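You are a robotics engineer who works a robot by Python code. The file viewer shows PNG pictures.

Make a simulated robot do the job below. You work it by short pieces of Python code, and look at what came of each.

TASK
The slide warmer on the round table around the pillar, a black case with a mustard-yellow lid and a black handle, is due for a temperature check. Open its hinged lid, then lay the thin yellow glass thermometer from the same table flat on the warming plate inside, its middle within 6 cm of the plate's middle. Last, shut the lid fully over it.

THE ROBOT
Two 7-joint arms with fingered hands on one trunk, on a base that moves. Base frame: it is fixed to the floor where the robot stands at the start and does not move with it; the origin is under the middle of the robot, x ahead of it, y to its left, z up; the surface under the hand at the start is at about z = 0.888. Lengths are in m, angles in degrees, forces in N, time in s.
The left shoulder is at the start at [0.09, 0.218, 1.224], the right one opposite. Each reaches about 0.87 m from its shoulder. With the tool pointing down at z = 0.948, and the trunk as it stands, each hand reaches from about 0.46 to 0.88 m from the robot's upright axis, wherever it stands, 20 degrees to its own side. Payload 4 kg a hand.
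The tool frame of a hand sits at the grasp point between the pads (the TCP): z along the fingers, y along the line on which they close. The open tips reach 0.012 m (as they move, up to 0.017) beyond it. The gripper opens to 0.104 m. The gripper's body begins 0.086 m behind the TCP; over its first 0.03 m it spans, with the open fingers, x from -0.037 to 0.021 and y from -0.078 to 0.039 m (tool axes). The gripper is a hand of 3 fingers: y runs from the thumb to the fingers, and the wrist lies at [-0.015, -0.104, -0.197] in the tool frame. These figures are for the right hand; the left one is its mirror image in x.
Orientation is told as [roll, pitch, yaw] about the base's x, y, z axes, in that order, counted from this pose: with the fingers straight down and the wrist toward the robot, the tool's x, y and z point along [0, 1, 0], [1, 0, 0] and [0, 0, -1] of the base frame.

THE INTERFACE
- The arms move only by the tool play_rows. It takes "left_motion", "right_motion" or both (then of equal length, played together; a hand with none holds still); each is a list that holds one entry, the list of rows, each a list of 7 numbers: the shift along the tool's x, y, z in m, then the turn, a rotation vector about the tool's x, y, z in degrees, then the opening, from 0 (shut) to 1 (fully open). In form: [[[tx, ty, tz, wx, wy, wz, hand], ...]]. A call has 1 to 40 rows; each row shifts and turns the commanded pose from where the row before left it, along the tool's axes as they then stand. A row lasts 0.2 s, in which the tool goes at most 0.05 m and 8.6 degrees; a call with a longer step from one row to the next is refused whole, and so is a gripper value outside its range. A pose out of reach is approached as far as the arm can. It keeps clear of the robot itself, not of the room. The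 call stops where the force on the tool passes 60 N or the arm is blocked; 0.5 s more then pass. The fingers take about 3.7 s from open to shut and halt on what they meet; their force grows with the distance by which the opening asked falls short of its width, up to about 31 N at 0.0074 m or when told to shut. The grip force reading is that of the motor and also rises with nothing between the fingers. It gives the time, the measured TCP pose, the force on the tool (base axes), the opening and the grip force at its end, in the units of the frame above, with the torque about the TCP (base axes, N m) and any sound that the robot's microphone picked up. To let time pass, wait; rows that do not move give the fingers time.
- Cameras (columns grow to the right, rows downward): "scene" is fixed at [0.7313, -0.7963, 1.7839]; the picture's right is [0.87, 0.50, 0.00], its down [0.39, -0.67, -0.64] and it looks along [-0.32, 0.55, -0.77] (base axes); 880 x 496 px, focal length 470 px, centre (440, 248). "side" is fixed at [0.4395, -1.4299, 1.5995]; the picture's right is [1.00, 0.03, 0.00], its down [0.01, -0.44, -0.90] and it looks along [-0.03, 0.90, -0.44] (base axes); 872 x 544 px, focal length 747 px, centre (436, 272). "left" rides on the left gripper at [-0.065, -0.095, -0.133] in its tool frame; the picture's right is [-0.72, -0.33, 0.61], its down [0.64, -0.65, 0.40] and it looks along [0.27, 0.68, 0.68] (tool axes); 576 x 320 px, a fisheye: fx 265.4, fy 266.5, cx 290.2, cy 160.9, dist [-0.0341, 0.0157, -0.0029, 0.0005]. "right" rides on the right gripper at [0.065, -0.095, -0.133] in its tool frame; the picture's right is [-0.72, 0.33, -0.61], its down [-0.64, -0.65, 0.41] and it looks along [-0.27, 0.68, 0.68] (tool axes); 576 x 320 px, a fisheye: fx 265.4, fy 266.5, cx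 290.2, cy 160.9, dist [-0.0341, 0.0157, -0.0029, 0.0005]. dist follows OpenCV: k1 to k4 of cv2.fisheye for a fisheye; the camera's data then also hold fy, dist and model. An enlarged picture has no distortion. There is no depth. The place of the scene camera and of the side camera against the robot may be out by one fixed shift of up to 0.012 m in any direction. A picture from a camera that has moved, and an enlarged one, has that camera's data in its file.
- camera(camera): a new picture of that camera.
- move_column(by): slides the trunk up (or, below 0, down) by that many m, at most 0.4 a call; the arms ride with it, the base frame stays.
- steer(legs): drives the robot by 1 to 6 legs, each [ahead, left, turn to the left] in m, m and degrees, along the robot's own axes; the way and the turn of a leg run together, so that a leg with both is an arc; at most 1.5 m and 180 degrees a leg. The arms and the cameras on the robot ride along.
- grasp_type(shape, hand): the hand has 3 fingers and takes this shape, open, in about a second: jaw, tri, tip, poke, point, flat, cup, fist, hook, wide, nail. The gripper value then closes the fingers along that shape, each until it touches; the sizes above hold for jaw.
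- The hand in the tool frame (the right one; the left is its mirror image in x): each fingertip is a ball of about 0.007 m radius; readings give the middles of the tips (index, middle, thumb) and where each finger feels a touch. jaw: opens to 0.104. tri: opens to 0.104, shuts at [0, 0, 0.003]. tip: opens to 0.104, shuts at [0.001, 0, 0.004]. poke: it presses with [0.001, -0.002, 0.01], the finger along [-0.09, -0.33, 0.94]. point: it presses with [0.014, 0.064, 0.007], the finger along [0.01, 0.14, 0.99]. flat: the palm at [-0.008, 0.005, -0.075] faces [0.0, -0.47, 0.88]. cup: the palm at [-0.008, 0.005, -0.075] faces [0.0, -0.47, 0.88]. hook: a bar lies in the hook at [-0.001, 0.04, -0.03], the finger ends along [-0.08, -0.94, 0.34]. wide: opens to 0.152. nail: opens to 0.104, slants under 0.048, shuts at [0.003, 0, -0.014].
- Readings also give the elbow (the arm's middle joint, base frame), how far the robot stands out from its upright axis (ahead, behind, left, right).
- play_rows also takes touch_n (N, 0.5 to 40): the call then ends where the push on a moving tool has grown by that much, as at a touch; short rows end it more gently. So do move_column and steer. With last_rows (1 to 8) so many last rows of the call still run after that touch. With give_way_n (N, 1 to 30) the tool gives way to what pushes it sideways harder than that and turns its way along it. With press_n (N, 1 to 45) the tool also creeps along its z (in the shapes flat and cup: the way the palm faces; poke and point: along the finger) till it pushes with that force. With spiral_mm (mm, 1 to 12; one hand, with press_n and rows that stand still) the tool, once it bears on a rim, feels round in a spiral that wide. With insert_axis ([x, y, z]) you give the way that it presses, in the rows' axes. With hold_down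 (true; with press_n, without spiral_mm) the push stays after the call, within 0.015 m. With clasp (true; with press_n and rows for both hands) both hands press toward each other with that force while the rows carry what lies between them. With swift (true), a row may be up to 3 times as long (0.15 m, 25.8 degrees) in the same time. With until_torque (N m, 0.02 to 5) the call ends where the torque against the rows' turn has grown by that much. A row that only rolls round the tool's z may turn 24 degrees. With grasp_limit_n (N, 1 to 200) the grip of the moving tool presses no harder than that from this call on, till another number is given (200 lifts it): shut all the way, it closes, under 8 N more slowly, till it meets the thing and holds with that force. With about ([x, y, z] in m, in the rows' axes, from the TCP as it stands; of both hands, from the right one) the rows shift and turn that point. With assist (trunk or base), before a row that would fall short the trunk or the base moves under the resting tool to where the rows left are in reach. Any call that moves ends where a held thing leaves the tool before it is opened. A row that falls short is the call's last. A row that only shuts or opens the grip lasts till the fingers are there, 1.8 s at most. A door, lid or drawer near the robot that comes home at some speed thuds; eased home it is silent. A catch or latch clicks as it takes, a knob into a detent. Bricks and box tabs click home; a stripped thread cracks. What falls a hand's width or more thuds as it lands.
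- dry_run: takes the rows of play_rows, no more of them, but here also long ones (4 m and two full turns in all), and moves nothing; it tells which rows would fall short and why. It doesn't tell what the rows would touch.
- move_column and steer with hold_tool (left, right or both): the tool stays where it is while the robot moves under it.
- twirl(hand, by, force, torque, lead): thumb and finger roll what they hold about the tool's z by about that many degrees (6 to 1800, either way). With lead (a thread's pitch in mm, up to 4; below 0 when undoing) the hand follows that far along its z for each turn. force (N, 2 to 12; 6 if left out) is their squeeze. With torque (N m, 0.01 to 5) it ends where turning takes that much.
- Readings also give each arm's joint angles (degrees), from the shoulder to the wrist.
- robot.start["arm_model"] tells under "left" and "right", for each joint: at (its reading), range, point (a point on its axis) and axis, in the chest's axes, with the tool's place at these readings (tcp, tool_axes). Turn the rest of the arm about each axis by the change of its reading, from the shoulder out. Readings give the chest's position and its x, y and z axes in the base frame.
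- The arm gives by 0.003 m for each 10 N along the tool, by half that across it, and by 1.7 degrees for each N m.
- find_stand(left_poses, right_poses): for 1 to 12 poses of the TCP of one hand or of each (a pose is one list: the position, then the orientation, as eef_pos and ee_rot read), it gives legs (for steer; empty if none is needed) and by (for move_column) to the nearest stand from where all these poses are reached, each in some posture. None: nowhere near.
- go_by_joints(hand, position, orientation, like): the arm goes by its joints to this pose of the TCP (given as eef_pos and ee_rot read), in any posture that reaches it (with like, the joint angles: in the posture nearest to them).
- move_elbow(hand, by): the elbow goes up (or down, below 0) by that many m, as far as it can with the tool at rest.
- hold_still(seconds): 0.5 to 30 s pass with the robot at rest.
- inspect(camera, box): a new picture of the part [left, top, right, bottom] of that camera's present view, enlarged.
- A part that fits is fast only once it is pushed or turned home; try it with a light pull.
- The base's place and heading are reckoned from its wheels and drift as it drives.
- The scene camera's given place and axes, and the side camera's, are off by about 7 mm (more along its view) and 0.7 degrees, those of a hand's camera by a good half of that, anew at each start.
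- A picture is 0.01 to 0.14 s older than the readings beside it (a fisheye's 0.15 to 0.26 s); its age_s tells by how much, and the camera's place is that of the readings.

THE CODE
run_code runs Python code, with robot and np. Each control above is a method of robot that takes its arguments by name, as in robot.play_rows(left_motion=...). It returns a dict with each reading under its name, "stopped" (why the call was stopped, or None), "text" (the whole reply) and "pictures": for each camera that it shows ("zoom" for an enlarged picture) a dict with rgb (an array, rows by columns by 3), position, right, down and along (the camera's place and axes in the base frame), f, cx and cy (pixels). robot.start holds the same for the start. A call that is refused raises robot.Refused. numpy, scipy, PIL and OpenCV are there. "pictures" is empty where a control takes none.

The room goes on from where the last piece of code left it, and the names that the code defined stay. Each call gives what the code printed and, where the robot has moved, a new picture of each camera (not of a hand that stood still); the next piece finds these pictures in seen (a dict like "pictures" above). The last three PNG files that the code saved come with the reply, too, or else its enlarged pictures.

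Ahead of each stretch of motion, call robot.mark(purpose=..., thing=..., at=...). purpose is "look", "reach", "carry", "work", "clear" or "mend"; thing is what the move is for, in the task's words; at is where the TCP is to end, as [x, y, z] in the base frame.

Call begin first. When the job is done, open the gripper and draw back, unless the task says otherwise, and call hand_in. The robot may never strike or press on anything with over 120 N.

Request:
begin()

```text
The code runs in /workdir/runs/start0.
clock: 0.0
left_eef_pos: [0.6083, -0.0809, 1.32]
left_ee_rot: [0.1, 0.0, 0.0]
left_wrist_force: [0.1, -0.1, -0.2]
left_torque: [0.04, 0.01, 0.03]
left_opening: 0.1033
left_grasp_force: 0.1
left_shape: jaw
left_fingertips: [[-0.006, 0.058, 0.0033], [0.0108, 0.0594, 0.0039], [0.0005, -0.0597, 0.0017]]
left_joint angles: [101.6, 9.7, -22.8, 62.3, 33.6, -115.6, 45.7]
left_elbow: [0.3936, 0.1394, 1.2937]
right_eef_pos: [0.3876, -0.4784, 1.2855]
right_ee_rot: [-0.1, 0.1, -0.1]
right_wrist_force: [0.9, 0.5, -0.8]
right_torque: [0.01, -0.02, 0.01]
right_opening: 0.1034
right_grasp_force: 0.0
right_shape: jaw
right_fingertips: [[0.0048, 0.0579, 0.0029], [-0.0104, 0.0583, 0.0037], [-0.0003, -0.0593, 0.0015]]
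right_joint angles: [10.8, 88.4, 46.6, 104.1, 91.8, -110.1, 15.8]
right_elbow: [0.1096, -0.5437, 1.2182]
trunk travel left (down, up): [-0.615, 0.325]
robot x, y, heading: [-0.0029, -0.0009, 0.0]
stands out: [0.685, 0.306, 0.312, 0.608]
chest position: [0.0024, -0.0034, 1.1989]
chest axes: [[1.0, 0.0, -0.0023], [0.0, 1.0, 0.0025], [0.0023, -0.0025, 1.0]]
at 0 s; pictures: scene, right, left, side
```

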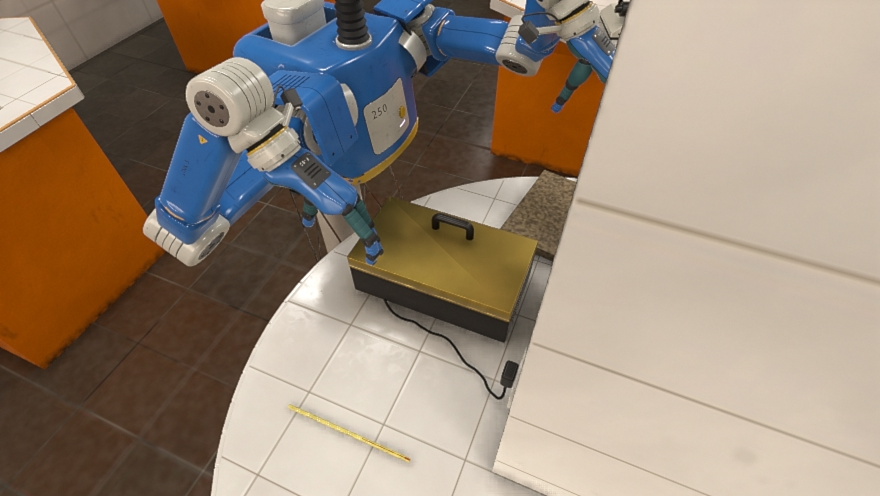

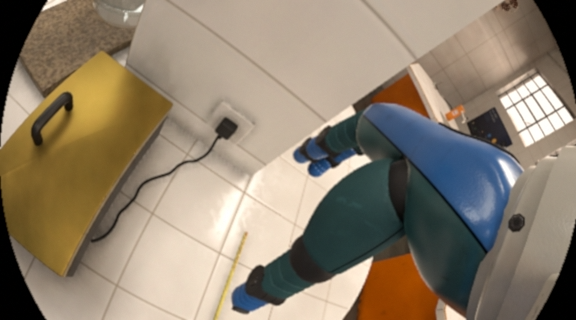

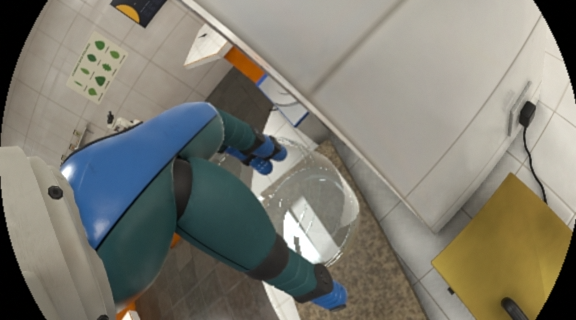

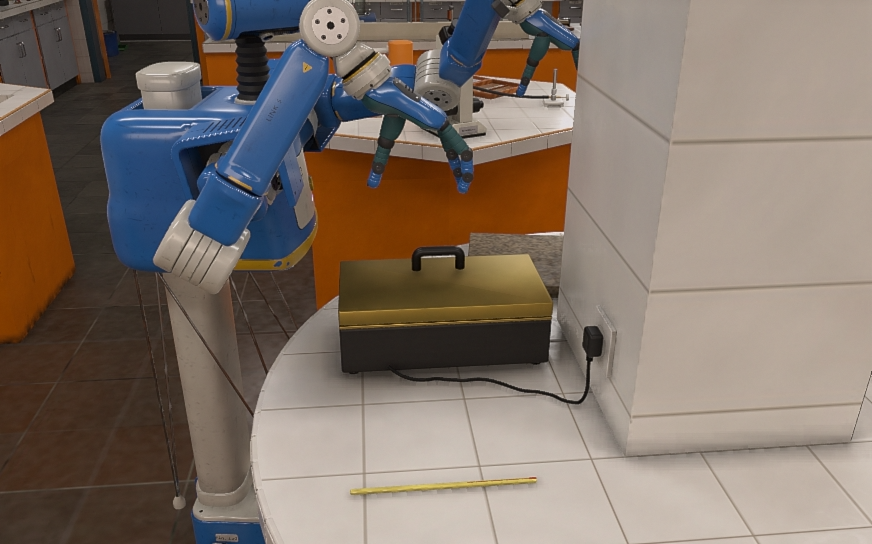

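```python
from PIL import Image
import json
st=robot.start
print(st.keys())
print(st['arm_model'])
for k,p in st['pictures'].items():
    print(k,{a:(b if a!='rgb' else b.shape) for a,b in p.items()})
z1=robot.inspect(camera='side',box=[310,220,610,407])
z2=robot.inspect(camera='scene',box=[320,180,600,360])
z3=robot.inspect(camera='right',box=[0,30,270,290])
for z in (z1,z2,z3):
    print({a:(b if a!='rgb' else b.shape) for a,b in z['pictures']['zoom'].items()})
```

```text
dict_keys(['stopped', 'text', 'clock', 'left_eef_pos', 'left_ee_rot', 'left_wrist_force', 'left_torque', 'left_opening', 'left_grasp_force', 'left_shape', 'left_fingertips', 'left_joint angles', 'left_elbow', 'right_eef_pos', 'right_ee_rot', 'right_wrist_force', 'right_torque', 'right_opening', 'right_grasp_force', 'right_shape', 'right_fingertips', 'right_joint angles', 'right_elbow', 'trunk travel left (down, up)', 'robot x, y, heading', 'stands out', 'chest position', 'chest axes', 'pictures', 'arm_model'])
{'left': {'at': [101.58, 9.65, -22.82, 62.32, 33.65, -115.56, 45.68], 'range': [[-66.0, 170.0], [-23.0, 147.0], [-147.0, 147.0], [2.0, 144.0], [-164.0, 164.0], [-115.0, 115.0], [-172.0, 172.0]], 'point': [[0.0673, 0.158, 0.0006], [0.0875, 0.2207, 0.0242], [0.1807, 0.2031, 0.039], [0.3911, 0.1431, 0.0957], [0.4449, 0.0812, 0.164], [0.4974, -0.0587, 0.3222], [0.5307, -0.0588, 0.2784]], 'axis': [[0.0007, -0.9561, -0.2931], [-0.2029, -0.2871, 0.9362], [-0.9708, 0.1838, -0.1541], [-0.0391, -0.7552, -0.6543], [-0.2414, 0.6426, -0.7272], [-0.5698, -0.7004, -0.4298], [-0.6045, 0.003, 0.7966]], 'slides': [False, False, False, False, False, False, False], 'tcp': [0.6025, -0.0745, 0.1254], 'tool_axes': [[-0.0002, 1.0, -0.0039], [1.0, 0.0002, 0.0033], [0.0033, -0.0039, -1.0]]}, 'right': {'at': [10.82, 88.4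, 46.64, 104.13, 91.78, -110.08, 15.81], 'range': [[-66.0, 170.0], [-23.0, 147.0], [-147.0, 147.0], [2.0, 144.0], [-164.0, 164.0], [-115.0, 115.0], [-172.0, 172.0]], 'point': [[0.0673, -0.152, 0.0014], [0.0712, -0.2219, 0.0019], [0.077, -0.3177, 0.0], [0.1068, -0.5407, 0.0208], [0.165, -0.5431, 0.1102], [0.2764, -0.4866, 0.2884], [0.3097, -0.4868, 0.2446]], 'axis': [[-0.0007, -0.9546, 0.2979], [-0.9818, -0.0559, -0.1813], [0.0605, -0.998, -0.0198], [-0.8374, -0.0615, 0.5432], [0.5121, 0.2594, 0.8188], [0.2172, -0.9614, 0.1687], [0.6046, -0.0032, -0.7965]], 'slides': [False, False, False, False, False, False, False], 'tcp': [0.3816, -0.4723, 0.0914], 'tool_axes': [[-0.0002, 1.0, -0.0042], [1.0, 0.0003, 0.0035], [0.0035, -0.0042, -1.0]]}}
scene {'position': array([ 0.7313, -0.7963,  1.7839]), 'right': array([0.8654, 0.501 , 0.    ]), 'down': array([ 0.3857, -0.6663, -0.6382]), 'along': array([-0.3197,  0.5523, -0.7699]), 'f': 470.5, 'cx': 440.0, 'cy': 248.0, 'age_s': 0.102, 'rgb': (496, 880, 3)}
right {'position': array([ 0.2929, -0.4154,  1.4185]), 'right': array([ 0.3259, -0.7202,  0.6125]), 'down': array([-0.653, -0.64 , -0.405]), 'along': array([ 0.6837, -0.2679, -0.6789]), 'f': 265.4, 'cx': 290.2, 'cy': 160.9, 'fy': 266.5, 'dist': array([-0.0341,  0.0157, -0.0029,  0.0005]), 'model': 'fisheye', 'age_s': 0.195, 'rgb': (320, 576, 3)}
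left {'position': array([ 0.5144, -0.1452,  1.453 ]), 'right': array([-0.3263, -0.7193, -0.6133]), 'down': array([-0.6547,  0.64  , -0.4022]), 'along': array([ 0.6818,  0.2703, -0.6798]), 'f': 265.4, 'cx': 290.2, 'cy': 160.9, 'fy': 266.5, 'dist': array([-0.0341,  0.0157, -0.0029,  0.0005]), 'model': 'fisheye', 'age_s': 0.176, 'rgb': (320, 576, 3)}
side {'position': array([ 0.4395, -1.4299,  1.5995]), 'right': array([0.9995, 0.0316, 0.    ]), 'down': array([ 0.0137, -0.4351, -0.9003]), 'along': array([-0.0284,  0.8998, -0.4354]), 'f': 747.3, 'cx': 436.0, 'cy': 272.0, 'age_s': 0.126, 'rgb': (544, 872, 3)}
{'position': array([ 0.4395, -1.4299,  1.5995]), 'right': array([0.9995, 0.0316, 0.    ]), 'down': array([ 0.0137, -0.4351, -0.9003]), 'along': array([-0.0284,  0.8998, -0.4354]), 'f': 2172.2, 'cx': 366.2, 'cy': 151.4, 'age_s': 0.126, 'rgb': (544, 872, 3)}
{'position': array([ 0.7313, -0.7963,  1.7839]), 'right': array([0.8654, 0.501 , 0.    ]), 'down': array([ 0.3857, -0.6663, -0.6382]), 'along': array([-0.3197,  0.5523, -0.7699]), 'f': 1296.4, 'cx': 384.9, 'cy': 187.4, 'age_s': 0.102, 'rgb': (496, 880, 3)}
{'position': array([ 0.2929, -0.4154,  1.4185]), 'right': array([ 0.3259, -0.7202,  0.6125]), 'down': array([-0.653, -0.64 , -0.405]), 'along': array([ 0.6837, -0.2679, -0.6789]), 'f': 134.3, 'cx': 287.8, 'cy': 287.8, 'age_s': 0.195, 'rgb': (576, 576, 3)}
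at 0 s; pictures: 002_zoom.png, 003_zoom.png, 004_zoom.png
```

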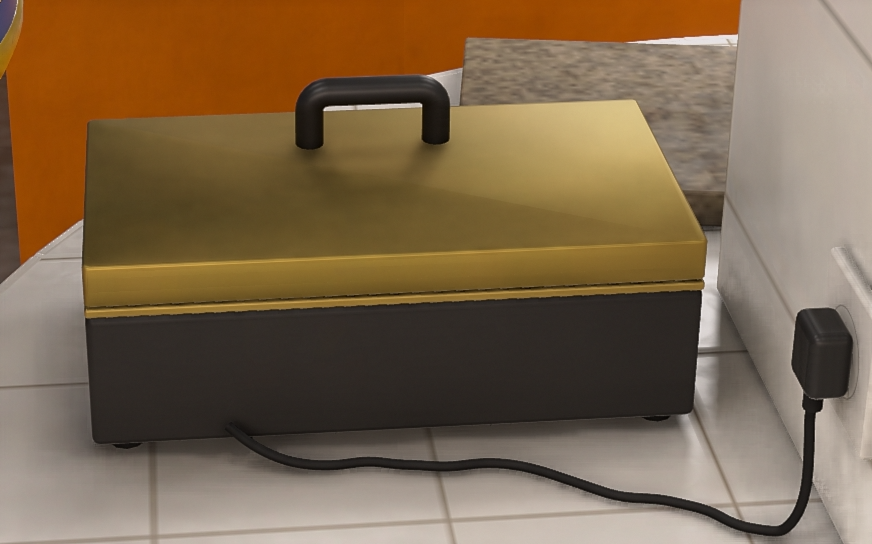

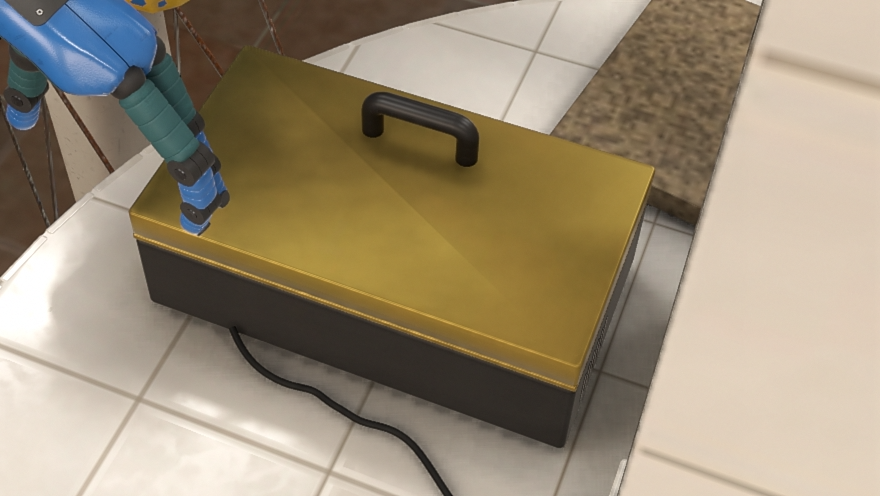

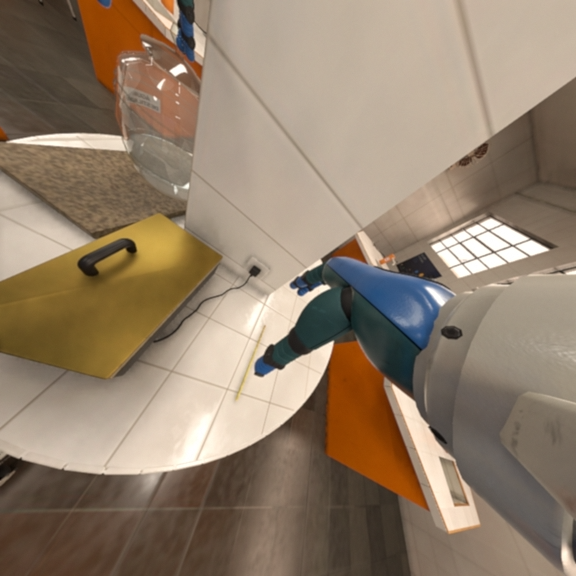

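```python
import cv2
from scipy.spatial.transform import Rotation as Rot
def ray(p,u,v):
    if p.get('model')=='fisheye':
        K=np.array([[p['f'],0,p['cx']],[0,p['fy'],p['cy']],[0,0,1.]])
        x,y=cv2.fisheye.undistortPoints(np.array([[[u,v]]],float),K,np.array(p['dist'],float))[0,0]
    else:
        x,y=(u-p['cx'])/p['f'],(v-p['cy'])/p['f']
    d=x*np.array(p['right'])+y*np.array(p['down'])+np.array(p['along'])
    return np.array(p['position'],float),d/np.linalg.norm(d)
def onz(p,u,v,z):
    o,d=ray(p,u,v); return o+d*(z-o[2])/d[2]
def tri(*obs):
    A=np.zeros((3,3));b=np.zeros(3);R=[]
    for p,u,v in obs:
        o,d=ray(p,u,v);M=np.eye(3)-np.outer(d,d);A+=M;b+=M@o;R.append((M,o))
    X=np.linalg.solve(A,b)
    return X.round(4),[round(float(np.linalg.norm(M@(X-o))),4) for M,o in R]
def proj(p,X):
    d=np.array(X,float)-p['position']
    c=np.array([d@p['right'],d@p['down'],d@p['along']])
    if p.get('model')=='fisheye':
        r=np.hypot(c[0],c[1]);th=np.arctan2(r,c[2]);k=p['dist']
        td=th*(1+k[0]*th**2+k[1]*th**4+k[2]*th**6+k[3]*th**8)
        return np.array([p['cx']+p['f']*td*c[0]/r,p['cy']+p['fy']*td*c[1]/r])
    return np.array([p['cx']+p['f']*c[0]/c[2],p['cy']+p['f']*c[1]/c[2]])
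S1=z1['pictures']['zoom'];C1=z2['pictures']['zoom']
P0=st['pictures']
pts={'lid_far_left':((88,121),(247,46)),'lid_far_right':((636,99),(656,168)),'lid_near_right':((706,240),(580,368)),'lid_near_left':((83,267),(131,211)),
'bot_near_left':((93,443),(152,301)),'bot_near_right':((693,413),(563,448)),'post_l':((309,145),(372,131)),'post_r':((436,139),(467,160)),'bar_mid':((373,90),(421,112)),
'seam_l':((85,309),(134,235)),'seam_r':((704,279),(576,388))}
for k,(a,b) in pts.items(): print(k,tri((S1,*a),(C1,*b)))
z4=robot.inspect(camera='side',box=[335,420,555,544])
z5=robot.inspect(camera='scene',box=[270,380,440,480])
z6=robot.inspect(camera='left',box=[420,160,576,320])
```

```text
lid_far_left (array([ 0.2199, -0.1543,  0.9996]), [0.0026, 0.0026])
lid_far_right (array([ 0.5798, -0.1064,  0.9993]), [0.0025, 0.0025])
lid_near_right (array([ 0.6048, -0.3069,  1.0004]), [0.0028, 0.0028])
lid_near_left (array([ 0.246 , -0.3525,  1.0013]), [0.0021, 0.0021])
bot_near_left (array([ 0.2463, -0.3541,  0.8828]), [0.0031, 0.0031])
bot_near_right (array([ 0.605 , -0.3051,  0.8804]), [0.0024, 0.0024])
post_l (array([ 0.3653, -0.1872,  1.001 ]), [0.0018, 0.0018])
post_r (array([ 0.4464, -0.1757,  1.0008]), [0.0022, 0.0022])
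bar_mid (array([ 0.4054, -0.178 ,  1.0361]), [0.0013, 0.0013])
seam_l (array([ 0.2465, -0.356 ,  0.9756]), [0.0025, 0.0025])
seam_r (array([ 0.6053, -0.3077,  0.9749]), [0.0028, 0.0028])
at 0 s; pictures: 005_zoom.png, 006_zoom.png, 007_zoom.png
```

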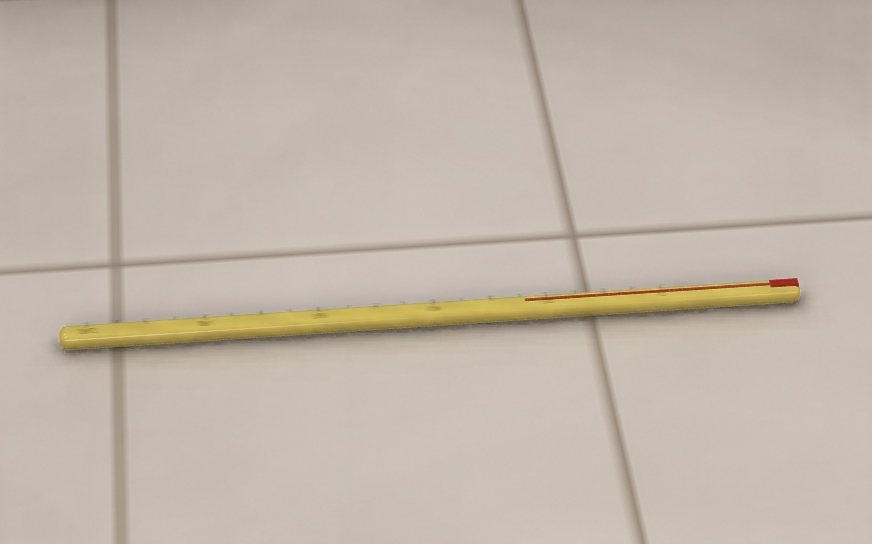

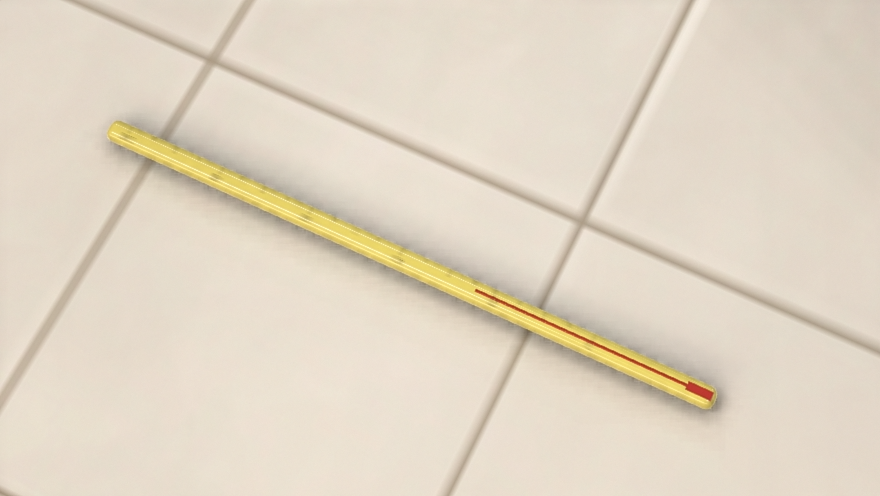

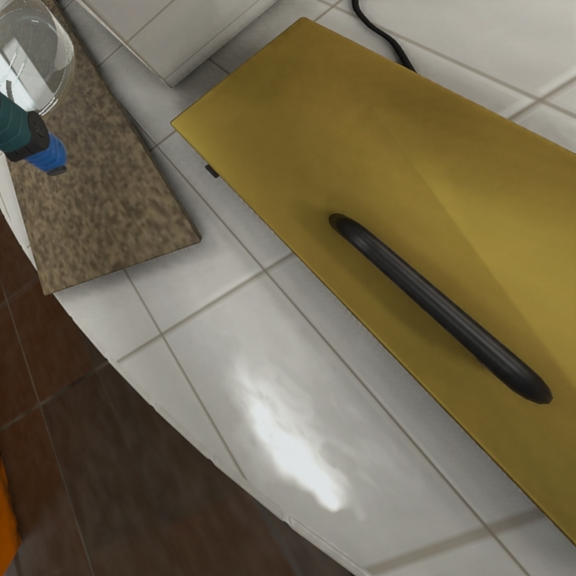

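```python
S2=z4['pictures']['zoom'];C2=z5['pictures']['zoom'];L1=z6['pictures']['zoom'];R1=z3['pictures']['zoom']
print({a:(b if a!='rgb' else b.shape) for a,b in L1.items()})
print('th_l',tri((S2,60,339),(C2,109,129)),'th_r',tri((S2,800,291),(C2,715,398)))
print('tile',tri((S2,115,265),(C2,211,61)),tri((S2,574,236),(C2,583,222)))
for k,X in {'lfr':[0.5798,-0.1064,0.9993],'lnr':[0.6048,-0.3069,1.0004],'lnl':[0.246,-0.3525,1.0013],'bar':[0.4054,-0.178,1.0361]}.items():
    print(k,proj(L1,X),proj(R1,X),proj(P0['left'],X),proj(P0['right'],X))
print(tri((L1,171,123),(R1,160,213)),tri((L1,303,16),(R1,223,257)))
def R_of(rpy):
    R0=np.array([[0,1,0],[1,0,0],[0,0,-1.]]).T
    return Rot.from_euler('xyz',rpy,degrees=True).as_matrix()@R0
for h in ('left','right'):
    R=R_of(st[h+'_ee_rot']);p=np.array(st[h+'_eef_pos'])
    for t in st[h+'_fingertips']:
        X=p+R@np.array(t);print(h,X,proj(P0['side'],X),proj(P0['scene'],X))
z7=robot.inspect(camera='side',box=[350,120,500,214])
z8=robot.inspect(camera='scene',box=[280,190,427,273])
z9=robot.inspect(camera='right',box=[20,50,180,160])
R=R_of(st['right_ee_rot']);p=np.array(st['right_eef_pos'])
for n,z in (('a',z7),('b',z8)):
    Z=z['pictures']['zoom'];im=Z['rgb'].copy()
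    for t in st['right_fingertips']:
        X=p+R@np.array(t);u=proj(Z,X);rad=Z['f']*0.007/np.linalg.norm(X-Z['position'])
        cv2.circle(im,tuple(int(round(a)) for a in u),int(rad),(255,0,0),1)
    Image.fromarray(im).save(n+'.png')
Image.fromarray(z9['pictures']['zoom']['rgb']).save('c.png')
```

```text
{'position': array([ 0.5144, -0.1452,  1.453 ]), 'right': array([-0.3263, -0.7193, -0.6133]), 'down': array([-0.6547,  0.64  , -0.4022]), 'along': array([ 0.6818,  0.2703, -0.6798]), 'f': 267.8, 'cx': 1.5, 'cy': 1.5, 'age_s': 0.176, 'rgb': (576, 576, 3)}
th_l (array([ 0.2982, -0.6423,  0.8796]), [0.0018, 0.0018]) th_r (array([ 0.5576, -0.6066,  0.8766]), [0.0022, 0.0022])
tile (array([ 0.3124, -0.5996,  0.8754]), [0.0022, 0.0022]) (array([ 0.4783, -0.5771,  0.8741]), [0.0025, 0.0025])
lfr [170.21304182 122.68526444] [157.60567226 215.1337835 ] [430.68968924 262.23090138] [99.40896391 53.97118688]
lnr [301.20210376  17.4253497 ] [221.06141209 258.02034679] [509.58045436 172.60559281] [170.32748704 107.18958262]
lnl [2023.52944524  886.02707691] [106.61683599 379.12266159] [635.91713992 312.75911433] [ 61.29736139 276.7531415 ]
bar [422.599735   293.13518222] [106.45626049 253.09596178] [522.53969396 322.47518238] [ 49.4831604  114.64270705]
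(array([ 0.5796, -0.11  ,  1.0121]), [0.0031, 0.0031]) (array([ 0.6055, -0.3086,  1.0078]), [0.0025, 0.0025])
left [ 0.6663     -0.08689423  1.31668953] [587.7718061   87.80433359] [622.25701424 126.41430669]
left [ 0.6677     -0.07009321  1.31611886] [587.11259203  86.13211237] [625.89163667 121.66179261]
left [ 0.5486     -0.08039703  1.31830088] [521.00013431  85.67601826] [556.17226746 102.99917821]
right [ 0.44550312 -0.47370612  1.28249058] [463.11185122 174.26475421] [378.48720395 244.28474461]
right [ 0.44587523 -0.48890817  1.28171641] [463.39712104 178.49125528] [372.43607148 252.06099838]
right [ 0.32829704 -0.47859911  1.28410403] [375.18909912 173.39352095] [310.55217604 215.12261866]
at 0 s; pictures: a.png, b.png, c.png
```

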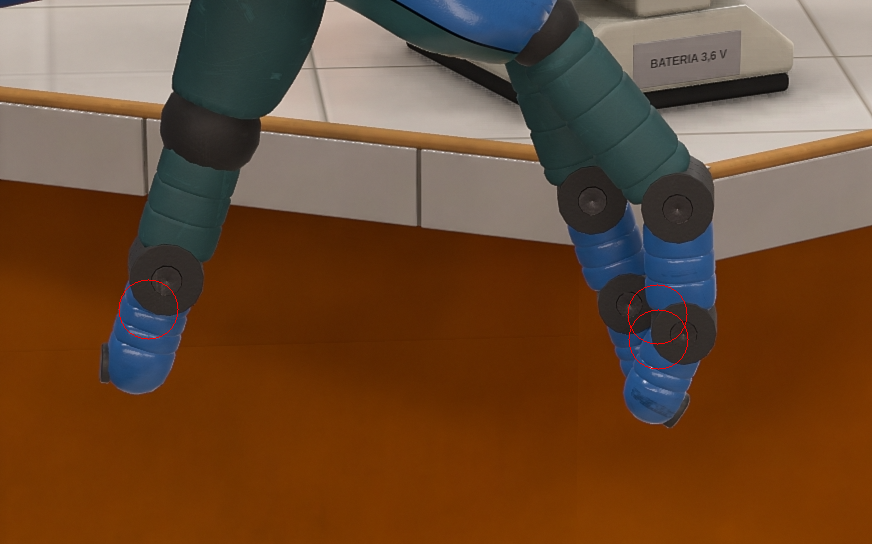

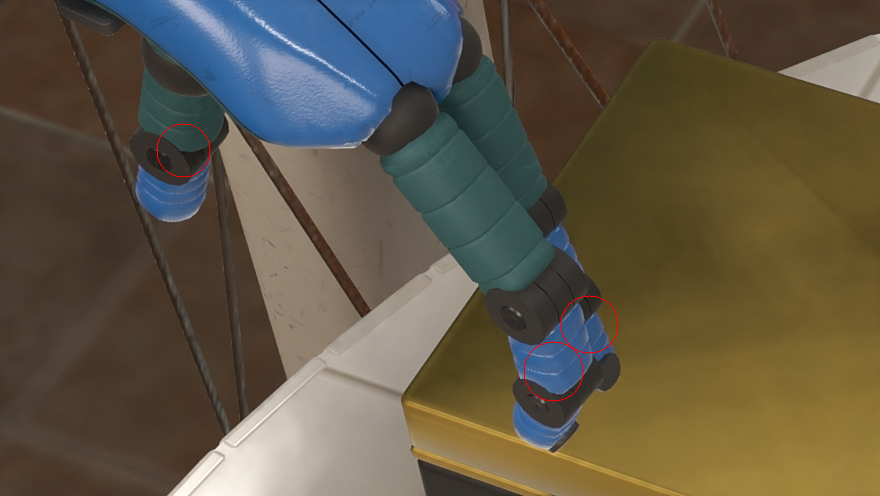

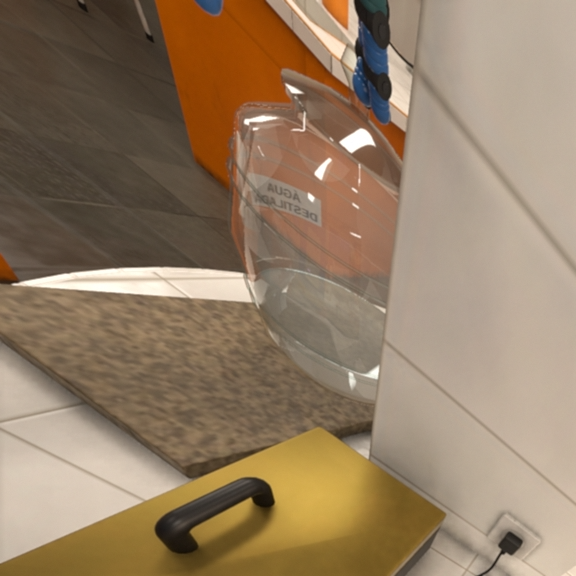

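```python
from scipy.optimize import least_squares
S3=z7['pictures']['zoom'];C3=z8['pictures']['zoom'];R2=z9['pictures']['zoom']
print(tri((S3,137,366),(C3,171,196)),tri((S3,652,395),(C3,541,421)))
R=R_of(st['right_ee_rot']);p=np.array(st['right_eef_pos'])
tips=[p+R@np.array(t) for t in st['right_fingertips']]
OBS={
'lfl':[('side',S1,88,121),('scene',C1,247,46)],
'lfr':[('side',S1,636,99),('scene',C1,656,168),('left',L1,171,123),('right',R2,319,428)],
'lnr':[('side',S1,706,240),('scene',C1,580,368),('left',L1,303,16),('right',R2,446,514)],
'lnl':[('side',S1,83,267),('scene',C1,131,211),('right',R1,108,378)],
'bnl':[('side',S1,93,443),('scene',C1,152,301)],
'bnr':[('side',S1,693,413),('scene',C1,563,448)],
'postl':[('side',S1,309,145),('scene',C1,372,131)],
'postr':[('side',S1,436,139),('scene',C1,467,160)],
'bar':[('side',S1,373,90),('scene',C1,421,112)],
'seaml':[('side',S1,85,309),('scene',C1,134,235)],
'seamr':[('side',S1,704,279),('scene',C1,576,388)],
'thl':[('side',S2,60,339),('scene',C2,109,129)],
'thr':[('side',S2,800,291),('scene',C2,715,398),('right',P0['right'],245.5,233)],
't1':[('side',S2,115,265),('scene',C2,211,61)],
't2':[('side',S2,574,236),('scene',C2,583,222)],
}
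KN=[(tips[2],[('side',S3,137,366),('scene',C3,171,196)]),(tips[1],[('side',S3,652,395),('scene',C3,541,421)])]
cams=['side','scene','left','right']
def corr(p,c,sh=np.zeros(3)):
    A=np.array([p['right'],p['down'],p['along']]).T
    A2=A@Rot.from_rotvec(c[3:]).as_matrix()
    q=dict(p);q['position']=p['position']+A@c[:3]+sh;q['right'],q['down'],q['along']=A2.T
    return q
def BA(OBS,KN,zpri={}):
    names=list(OBS)
    X0=np.array([tri(*[(o[1],o[2],o[3]) for o in OBS[n]])[0] for n in names])
    def res(x):
        C={c:x[6*i:6*i+6] for i,c in enumerate(cams)};sh=x[24:27];X=x[27:].reshape(-1,3);r=[]
        for c in cams:
            s=(0.005,0.008) if c in('side','scene') else (0.003,0.005)
            r+=list(C[c][:3]/s[0])+list(C[c][3:]/s[1])
        r+=list(sh/0.006)
        for Xi,ob,ex in [(X[i],OBS[n],0) for i,n in enumerate(names)]+[(a,b,0.001) for a,b in KN]:
            for c,p,u,v in ob:
                q=corr(p,C[c],sh if c in('side','scene') else np.zeros(3))
                o,d=ray(q,u,v);e=np.cross(Xi-o,d)
                sg=0.0008 if c in('side','scene') else 0.0005+0.003*np.linalg.norm(Xi-o)
                r+=list(e/np.hypot(sg,ex))
        for n,(z,s) in zpri.items(): r.append((X[names.index(n),2]-z)/s)
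        return np.array(r)
    s=least_squares(res,np.r_[np.zeros(27),X0.ravel()])
    x=s.x;print('cost',s.cost,len(s.fun))
    return {c:x[6*i:6*i+6] for i,c in enumerate(cams)},x[24:27],dict(zip(names,x[27:].reshape(-1,3)))
CC,SH,PT=BA(OBS,KN)
for k,v in CC.items():print(k,v[:3].round(4),np.degrees(v[3:]).round(2))
print(SH)
for k,v in PT.items():print(k,v.round(4))
def fix(c,p): return corr(p,CC[c],SH if c in('side','scene') else np.zeros(3))
sd=fix('side',P0['side']);sc=fix('scene',P0['scene'])
print('pillar near corner',onz(sd,626,455,0.888),onz(sc,494,470,0.888),'far',onz(fix('left',L1),172,87,0.888),onz(sd,852,441,0.888))
E=[onz(sc,*u,0.888) for u in [(215,470),(228,410),(262,335),(310,272),(440,190),(500,179)]]+[onz(sd,*u,0.888) for u in[(256,480),(253,430),(275,355),(320,308)]]
E=np.array(E);print(E.round(3))
s=least_squares(lambda c:np.hypot(E[:,0]-c[0],E[:,1]-c[1])-c[2],[0.9,-0.4,0.7]);print(s.x,s.fun.round(3))
```

```text
(array([ 0.3262, -0.4847,  1.2722]), [0.0001, 0.0001]) (array([ 0.445 , -0.4952,  1.27  ]), [0.0004, 0.0004])
cost 7.590817313641179 147
side [-0.0011 -0.0035  0.0016] [ 0.19  0.15 -0.05]
scene [ 0.0025 -0.0011  0.0009] [ 0.25 -0.39  0.05]
left [-0.0002 -0.0013  0.0003] [ 0.09 -0.01 -0.04]
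right [-0.0007 -0.0026 -0.0022] [ 0.18 -0.09  0.13]
[0.00038946 0.00775775 0.00361931]
lfl [ 0.2233 -0.1551  1.0177]
lfr [ 0.5786 -0.1095  1.0183]
lnr [ 0.6035 -0.3049  1.0172]
lnl [ 0.2489 -0.35    1.018 ]
bnl [ 0.2487 -0.3512  0.9009]
bnr [ 0.6033 -0.3033  0.899 ]
postl [ 0.367  -0.1876  1.0189]
postr [ 0.4471 -0.1766  1.0189]
bar [ 0.4066 -0.1787  1.0536]
seaml [ 0.249  -0.3529  0.9922]
seamr [ 0.6039 -0.3058  0.9921]
thl [ 0.2995 -0.6351  0.8951]
thr [ 0.5564 -0.5992  0.8917]
t1 [ 0.3137 -0.5928  0.8913]
t2 [ 0.478  -0.5703  0.8898]
pillar near corner [ 0.69347439 -0.53639232  0.888     ] [ 0.69355026 -0.53715639  0.888     ] far [ 0.64135466 -0.13847846  0.888     ] [ 1.04161554 -0.4928715   0.888     ]
[[ 0.262 -0.788  0.888]
 [ 0.2   -0.699  0.888]
 [ 0.14  -0.544  0.888]
 [ 0.118 -0.359  0.888]
 [ 0.244  0.042  0.888]
 [ 0.368  0.167  0.888]
 [ 0.163 -0.607  0.888]
 [ 0.131 -0.495  0.888]
 [ 0.116 -0.279  0.888]
 [ 0.167 -0.099  0.888]]
[ 0.80088409 -0.3624063   0.68600412] [ 0.001  0.003 -0.    -0.003  0.003 -0.003 -0.003 -0.003  0.004  0.001]
at 0 s; pictures: none, as the robot has not moved
```

```python
za=robot.inspect(camera='scene',box=[455,265,565,345])
zb=robot.inspect(camera='side',box=[325,290,445,365])
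zc=robot.inspect(camera='side',box=[385,225,495,294])
```

```text
at 0 s; pictures: 011_zoom.png, 012_zoom.png, 013_zoom.png
```

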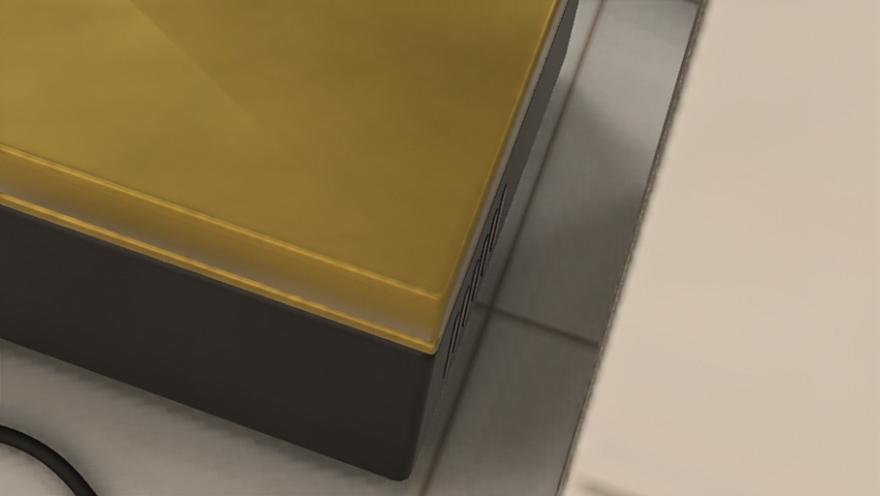

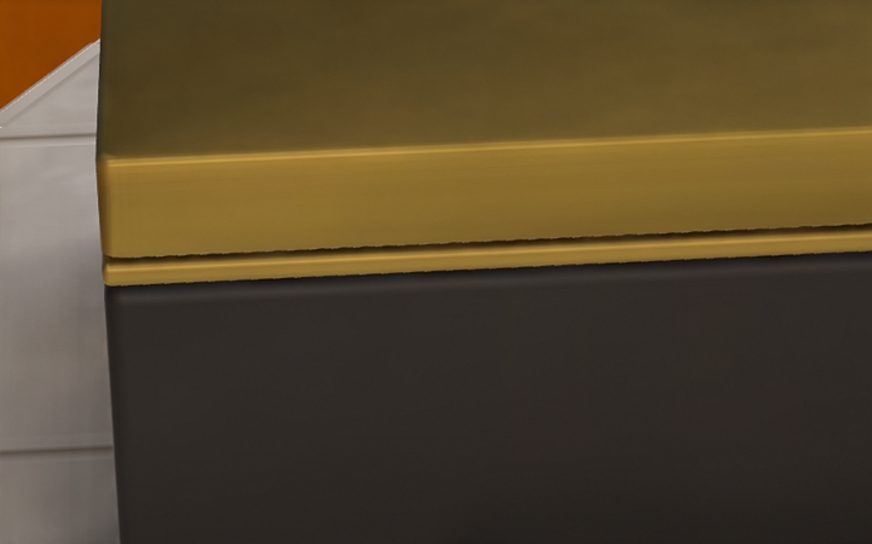

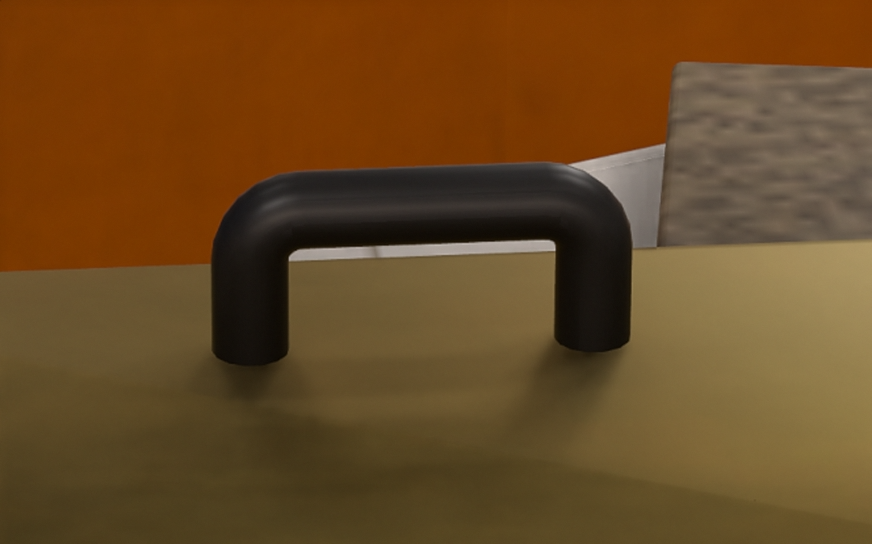

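```python
Zc=fix('side',zc['pictures']['zoom'])
YAW=np.radians(7.4)
ex=np.array([np.cos(YAW),np.sin(YAW),0]);ey=np.array([-np.sin(YAW),np.cos(YAW),0]);ez=np.array([0,0,1.])
WC=(PT['lfl']+PT['lfr']+PT['lnr']+PT['lnl'])/4;WC[2]=0
def W(a,b,z): return WC+a*ex+b*ey+z*ez
def toW(X): d=np.array(X)-WC;return np.array([d@ex,d@ey,d[2]]).round(4)
print(WC)
for k,v in PT.items():print(k,toW(v))
def onplane(p,u,v,P,n):
    o,d=ray(p,u,v);return o+d*((P-o)@n)/(d@n)
for u in [(250,350),(592,336),(420,205),(420,166),(420,244)]: print(u,toW(onplane(Zc,*u,W(0,0.0485,0),ey)))
AM=st['arm_model']
CH0=np.array(st['chest position']);CA0=np.array(st['chest axes']).T
def fk(h,q,ch=CH0,ca=CA0):
    m=AM[h];Rr=np.eye(3);t=np.zeros(3);P=[];Ax=[]
    for i in range(7):
        p=np.array(m['point'][i]);a=np.array(m['axis'][i]);a=a/np.linalg.norm(a)
        P.append(ch+ca@(Rr@p+t));Ax.append(ca@Rr@a)
        Ri=Rot.from_rotvec(a*np.radians(q[i]-m['at'][i])).as_matrix()
        t=Rr@(p-Ri@p)+t;Rr=Rr@Ri
    return ch+ca@(Rr@np.array(m['tcp'])+t),ca@Rr@np.array(m['tool_axes']).T,np.array(P),np.array(Ax)
def ik(h,p,Rt,q0,ch=CH0,ca=CA0,w=0.02):
    rg=np.array(AM[h]['range']);q0=np.clip(q0,rg[:,0]+3.1,rg[:,1]-3.1)
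    def r(q):
        a,b,_,_=fk(h,q,ch,ca)
        m=(q-rg.mean(1))/(np.diff(rg)[:,0]/2)
        return np.r_[(a-p)*100,Rot.from_matrix(b@Rt.T).as_rotvec()*30,np.radians(q-q0)*w,0.05*m**3]
    s=least_squares(r,q0,bounds=(rg[:,0]+3,rg[:,1]-3),max_nfev=60)
    return s.x,np.linalg.norm(s.fun[:3])/100,np.degrees(np.linalg.norm(s.fun[3:6])/30)
for h in('left','right'):print(fk(h,st[h+'_joint angles'])[0])
def Rw(side,tilt):
    # side=+1: fingers on +y side (wrist on -y); tilt about ex
    return Rot.from_rotvec(ex*np.radians(tilt)).as_matrix()@R_of([0,0,7.4+90*side])
HINGE=W(0,-0.099,0.992);BAR=W(0,0.0485,1.055)
def barat(a): return HINGE+Rot.from_rotvec(ex*np.radians(a)).apply(BAR-HINGE)
TH=(PT['thl']+PT['thr'])/2
for h in('right','left'):
  for dz in (0,0.15,0.3):
    for side in(1,-1):
        print(h,'dz',dz,'side',side)
        q=np.array(st[h+'_joint angles']);ch=CH0+[0,0,dz]
        q,_,_=ik(h,np.array(st[h+'_eef_pos'])*.5+BAR*.5,R_of([0,0,45*side]),q,ch)
        L=[('lid%d t%d'%(a,t),barat(a),Rw(side,t)) for a,t in[(0,-30),(50,20),(105,75)]]+[('th',TH,Rw(side,0)),('over',W(0,-0.12,1.25),Rw(side,0)),('plate',W(0,0,1.0),Rw(side,0))]
        for n,p,Rt in L:
            q,e,er=ik(h,p,Rt,q,ch);P=fk(h,q,ch)[2]
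            print('   ',n,q.round(0),round(e,3),round(er,1),'elb',P[3].round(2),'wr',P[5].round(2))
```

```text
-02  1.0444e+00]
[ 0.60542036 -0.07757031  1.32309838]
[ 0.38420416 -0.47602342  1.28790711]
right dz 0 side 1
    lid0 t-30 [ 68.  68. -49. 126. 100. -94. -24.] 0.0 0.0 elb [ 0.3  -0.46  1.22] wr [ 0.42 -0.17  1.28]
    lid50 t20 [ 27.  74.   1. 103. 137. -94. -58.] 0.0 0.0 elb [ 0.18 -0.52  1.15] wr [ 0.46 -0.44  1.3 ]
    lid105 t75 [  19.   52.   15.   63.  161. -112.  -66.] 0.015 2.8 elb [ 0.19 -0.48  1.03] wr [ 0.47 -0.63  1.07]
    th [  37.   73.  -37.   33.  112. -106. -132.] 0.0 0.0 elb [ 0.22 -0.51  1.15] wr [ 0.46 -0.72  1.09]
    over [  68.   93.  -35.   90.  141. -105.  -63.] 0.0 0.0 elb [ 0.19 -0.52  1.29] wr [ 0.46 -0.45  1.45]
    plate [ 38.  85. -37. 119. 120. -69. -60.] 0.0 0.0 elb [ 0.19 -0.53  1.2 ] wr [ 0.44 -0.33  1.2 ]
right dz 0 side -1
    lid0 t-30 [ 142.   18. -134.  122.  118.  -88.  169.] 0.0 0.0 elb [ 0.3  -0.13  1.46] wr [0.37 0.   1.17]
    lid50 t20 [ 125.   92. -106.  126.  106.  -98.  134.] 0.0 0.0 elb [ 0.18 -0.49  1.37] wr [ 0.4  -0.25  1.37]
    lid105 t75 [ 84. 105. -94.  84. 145. -92.  74.] 0.0 0.0 elb [ 0.13 -0.53  1.31] wr [ 0.45 -0.59  1.27]
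    th [ 54. 102. -86. 103.  56. -64. 115.] 0.0 0.0 elb [ 0.13 -0.53  1.27] wr [ 0.4  -0.52  1.09]
    over [ 151.   87. -125.  117.   99. -112.  122.] 0.0 0.0 elb [ 0.16 -0.46  1.43] wr [ 0.4  -0.25  1.45]
    plate [ 117.   61. -119.  133.   91.  -89.  167.] 0.0 0.0 elb [ 0.32 -0.38  1.38] wr [ 0.39 -0.13  1.2 ]
right dz 0.15 side 1
    lid0 t-30 [ 47.  60. -53. 125.  76. -88. -28.] 0.0 0.0 elb [ 0.28 -0.46  1.26] wr [ 0.42 -0.17  1.28]
    lid50 t20 [ 13.  68.  -5. 103. 126. -87. -74.] 0.0 0.0 elb [ 0.15 -0.52  1.24] wr [ 0.46 -0.44  1.3 ]
    lid105 t75 [  13.   54.   -4.   57.  161. -112.  -91.] 0.041 8.2 elb [ 0.16 -0.48  1.17] wr [ 0.44 -0.61  1.1 ]
    th [  38.   56.  -36.   10.  102.  -96. -148.] 0.02 2.8 elb [ 0.26 -0.46  1.23] wr [ 0.44 -0.7   1.1 ]
    over [ 32.  92. -18. 102. 132. -91. -72.] 0.0 0.0 elb [ 0.15 -0.54  1.38] wr [ 0.46 -0.45  1.45]
    plate [ 23.  70. -38. 112. 102. -66. -67.] 0.0 0.0 elb [ 0.18 -0.51  1.25] wr [ 0.44 -0.33  1.2 ]
right dz 0.15 side -1
    lid0 t-30 [  97.   26. -117.  104.   89. -112.  169.] 0.042 9.4 elb [ 0.41 -0.23  1.41] wr [0.43 0.   1.18]
    lid50 t20 [ 94.  89. -97. 132.  87. -85. 144.] 0.0 0.0 elb [ 0.22 -0.5   1.46] wr [ 0.4  -0.25  1.37]
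    lid105 t75 [ 45.  96. -70.  82. 142. -78.  65.] 0.0 0.0 elb [ 0.15 -0.53  1.39] wr [ 0.45 -0.59  1.27]
    th [ 27.  83. -68.  87.  42. -60. 121.] 0.0 0.0 elb [ 0.16 -0.53  1.31] wr [ 0.4  -0.52  1.09]
    over [ 101.   92.  -89.  131.   84. -110.  137.] 0.0 0.0 elb [ 0.2  -0.5   1.48] wr [ 0.4  -0.25  1.45]
    plate [  68.   56.  -92.  124.   61. -106.  169.] 0.0 0.0 elb [ 0.34 -0.42  1.32] wr [ 0.39 -0.13  1.2 ]
right dz 0.3 side 1
    lid0 t-30 [ 28.  47. -52. 111.  55. -83. -40.] 0.0 0.0 elb [ 0.23 -0.43  1.31] wr [ 0.42 -0.17  1.28]
    lid50 t20 [  9.  57. -14.  92. 114. -84. -90.] 0.0 0.0 elb [ 0.14 -0.49  1.33] wr [ 0.46 -0.44  1.3 ]
    lid105 t75 [  16.   52.  -28.   43.  161. -112. -116.] 0.072 14.2 elb [ 0.18 -0.46  1.31] wr [ 0.42 -0.59  1.14]
    th [  31.   49.  -59.   11.  126.  -77. -152.] 0.067 9.2 elb [ 0.24 -0.44  1.32] wr [ 0.4  -0.65  1.14]
    over [ 27.  89. -36. 103. 126. -74. -85.] 0.0 0.0 elb [ 0.15 -0.54  1.5 ] wr [ 0.46 -0.45  1.45]
    plate [ 21.  58. -50.  92.  97. -56. -82.] 0.0 0.0 elb [ 0.19 -0.48  1.33] wr [ 0.44 -0.33  1.2 ]
right dz 0.3 side -1
    lid0 t-30 [  -2.  -11.  -29.   89.  -76. -110.   96.] 0.0 0.0 elb [ 0.09 -0.15  1.19] wr [0.37 0.   1.17]
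    lid50 t20 [  11.  -20.   21.  124.  -41. -112.   45.] 0.004 0.7 elb [ 0.15 -0.12  1.21] wr [ 0.4  -0.25  1.36]
    lid105 t75 [  63.   17.  117.   67.  -67. -112.    2.] 0.0 0.0 elb [ 0.37 -0.29  1.37] wr [ 0.45 -0.59  1.27]
    th [ 33.   5.  88.  54. -55. -34.  34.] 0.0 0.0 elb [ 0.25 -0.27  1.24] wr [ 0.4  -0.52  1.09]
    over [  22.  -17.   20.  129.  -62. -110.   31.] 0.0 0.0 elb [ 0.2  -0.13  1.22] wr [ 0.4  -0.25  1.45]
    plate [ -6.  -7. -12. 102. -45. -97.  86.] 0.0 0.0 elb [ 0.07 -0.18  1.18] wr [ 0.39 -0.13  1.2 ]
left dz 0 side 1
    lid0 t-30 [ 142.   10. -115.   89.  151.  -61.  169.] 0.0 0.0 elb [0.29 0.08 1.44] wr [ 0.39 -0.18  1.28]
    lid50 t20 [ 150.  -20. -125.   44.  159. -112.  154.] 0.085 16.1 elb [ 0.21 -0.05  1.36] wr [ 0.37 -0.33  1.31]
    lid105 t75 [ 160.  -20. -118.   62.  119. -112.  125.] 0.274 51.8 elb [ 0.17 -0.06  1.38] wr [ 0.29 -0.33  1.25]
    th [116. -20. -96.  45. 122. -74. 169.] 0.273 36.9 elb [ 0.3  -0.02  1.26] wr [ 0.38 -0.32  1.18]
    over [ 150.  -18. -120.   27.  161. -112.  155.] 0.092 16.5 elb [ 0.21 -0.05  1.37] wr [ 0.36 -0.33  1.42]
    plate [ 121.  -20. -104.   39.  129. -108.  169.] 0.013 1.9 elb [ 0.3  -0.03  1.28] wr [ 0.41 -0.32  1.2 ]
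left dz 0 side -1
    lid0 t-30 [ 53.  26. -50. 118.  61. -49.   5.] 0.0 0.0 elb [0.35 0.3  1.05] wr [0.4  0.01 1.17]
    lid50 t20 [112.  -2. -63.  55. 100. -83.  -1.] 0.0 0.0 elb [0.36 0.06 1.3 ] wr [ 0.43 -0.25  1.37]
    lid105 t75 [ 130.  -20.  -90.   31.  125. -100.  -11.] 0.187 24.5 elb [ 0.27 -0.04  1.31] wr [ 0.38 -0.34  1.32]
    th [ 99. -20. -90.  47.  91. -23.  10.] 0.174 13.7 elb [ 0.32 -0.    1.19] wr [ 0.38 -0.3   1.11]
    over [121.  -1. -60.  46. 108. -70.  -6.] 0.0 0.0 elb [0.33 0.05 1.35] wr [ 0.43 -0.24  1.45]
    plate [ 87.  18. -74.  96.  79. -53.  15.] 0.0 0.0 elb [0.41 0.2  1.21] wr [ 0.42 -0.12  1.2 ]
left dz 0.15 side 1
    lid0 t-30 [  56.   -6.  -53.   79.   46. -112.  169.] 0.038 6.3 elb [0.33 0.12 1.18] wr [ 0.43 -0.17  1.26]
    lid50 t20 [ 123.  -20. -105.   44.  129. -112.  169.] 0.091 14.4 elb [ 0.29 -0.03  1.43] wr [ 0.39 -0.32  1.35]
    lid105 t75 [ 136.  -20. -113.   61.  123. -112.  153.] 0.295 54.5 elb [ 0.26 -0.04  1.48] wr [ 0.33 -0.31  1.32]
    th [ 89. -20. -91.  46.  93. -71. 169.] 0.304 39.8 elb [0.33 0.01 1.3 ] wr [ 0.4  -0.29  1.2 ]
    over [ 129.  -20.  -90.   32.  124. -112.  168.] 0.083 11.4 elb [ 0.27 -0.04  1.46] wr [ 0.38 -0.34  1.46]
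    plate [  96.  -20.  -99.   41.  104. -101.  169.] 0.039 7.2 elb [0.33 0.   1.33] wr [ 0.43 -0.28  1.22]
left dz 0.15 side -1
    lid0 t-30 [ 42.  26. -62. 109.  58. -32.  -9.] 0.0 0.0 elb [0.31 0.31 1.14] wr [0.4  0.01 1.17]
    lid50 t20 [ 98.  -4. -73.  62.  91. -72.   3.] 0.0 0.0 elb [0.37 0.07 1.37] wr [ 0.43 -0.25  1.37]
    lid105 t75 [115. -20. -90.  40. 112. -90.  -4.] 0.19 26.6 elb [ 0.3  -0.02  1.41] wr [ 0.39 -0.33  1.36]
    th [ 75. -20. -90.  47.  65. -20.  12.] 0.217 14.7 elb [0.32 0.03 1.24] wr [ 0.38 -0.27  1.13]
    over [103.  -2. -65.  63.  92. -59.   3.] 0.0 0.0 elb [0.37 0.07 1.41] wr [ 0.43 -0.24  1.45]
    plate [ 71.  12. -81.  88.  64. -46.  11.] 0.0 0.0 elb [0.39 0.19 1.25] wr [ 0.42 -0.12  1.2 ]
left dz 0.3 side 1
    lid0 t-30 [  41.   -9.  -59.   72.   30. -103.  169.] 0.0 0.0 elb [0.28 0.12 1.27] wr [ 0.39 -0.18  1.28]
    lid50 t20 [  93.  -20.  -93.   43.   94. -112.  169.] 0.117 17.7 elb [0.33 0.01 1.47] wr [ 0.41 -0.29  1.37]
    lid105 t75 [ 109.  -20. -111.   56.  111. -112.  169.] 0.322 57.1 elb [ 0.32 -0.01  1.53] wr [ 0.37 -0.28  1.36]
    th [ 62. -20. -86.  45.  62. -68. 169.] 0.344 41.9 elb [0.3  0.05 1.34] wr [ 0.37 -0.25  1.23]
    over [116. -20. -98.  40. 121. -98. 169.] 0.093 13.7 elb [ 0.3  -0.02  1.56] wr [ 0.4  -0.32  1.49]
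    plate [  60.  -20.  -79.   41.   53. -101.  169.] 0.067 10.0 elb [0.3  0.05 1.34] wr [ 0.4  -0.24  1.23]
left dz 0.3 side -1
    lid0 t-30 [ 31.  19. -66.  87.  80. -22. -48.] 0.0 0.0 elb [0.26 0.29 1.24] wr [0.4  0.01 1.17]
    lid50 t20 [ 82. -12. -81.  53.  79. -62.  -2.] 0.0 0.0 elb [0.35 0.06 1.43] wr [ 0.43 -0.25  1.37]
    lid105 t75 [ 95. -20. -90.  45.  94. -82.   0.] 0.21 29.9 elb [0.33 0.   1.47] wr [ 0.4  -0.3   1.39]
    th [ 55. -20. -90.  43.  48. -16.   9.] 0.274 15.0 elb [0.28 0.05 1.31] wr [ 0.35 -0.23  1.18]
    over [ 85.  -7. -70.  62.  76. -53.   2.] 0.0 0.0 elb [0.37 0.07 1.46] wr [ 0.43 -0.24  1.45]
    plate [ 54.   2. -83.  66.  59. -36.  -6.] 0.0 0.0 elb [0.33 0.17 1.31] wr [ 0.42 -0.12  1.2 ]
at 0 s; pictures: none, as the robot has not moved
```

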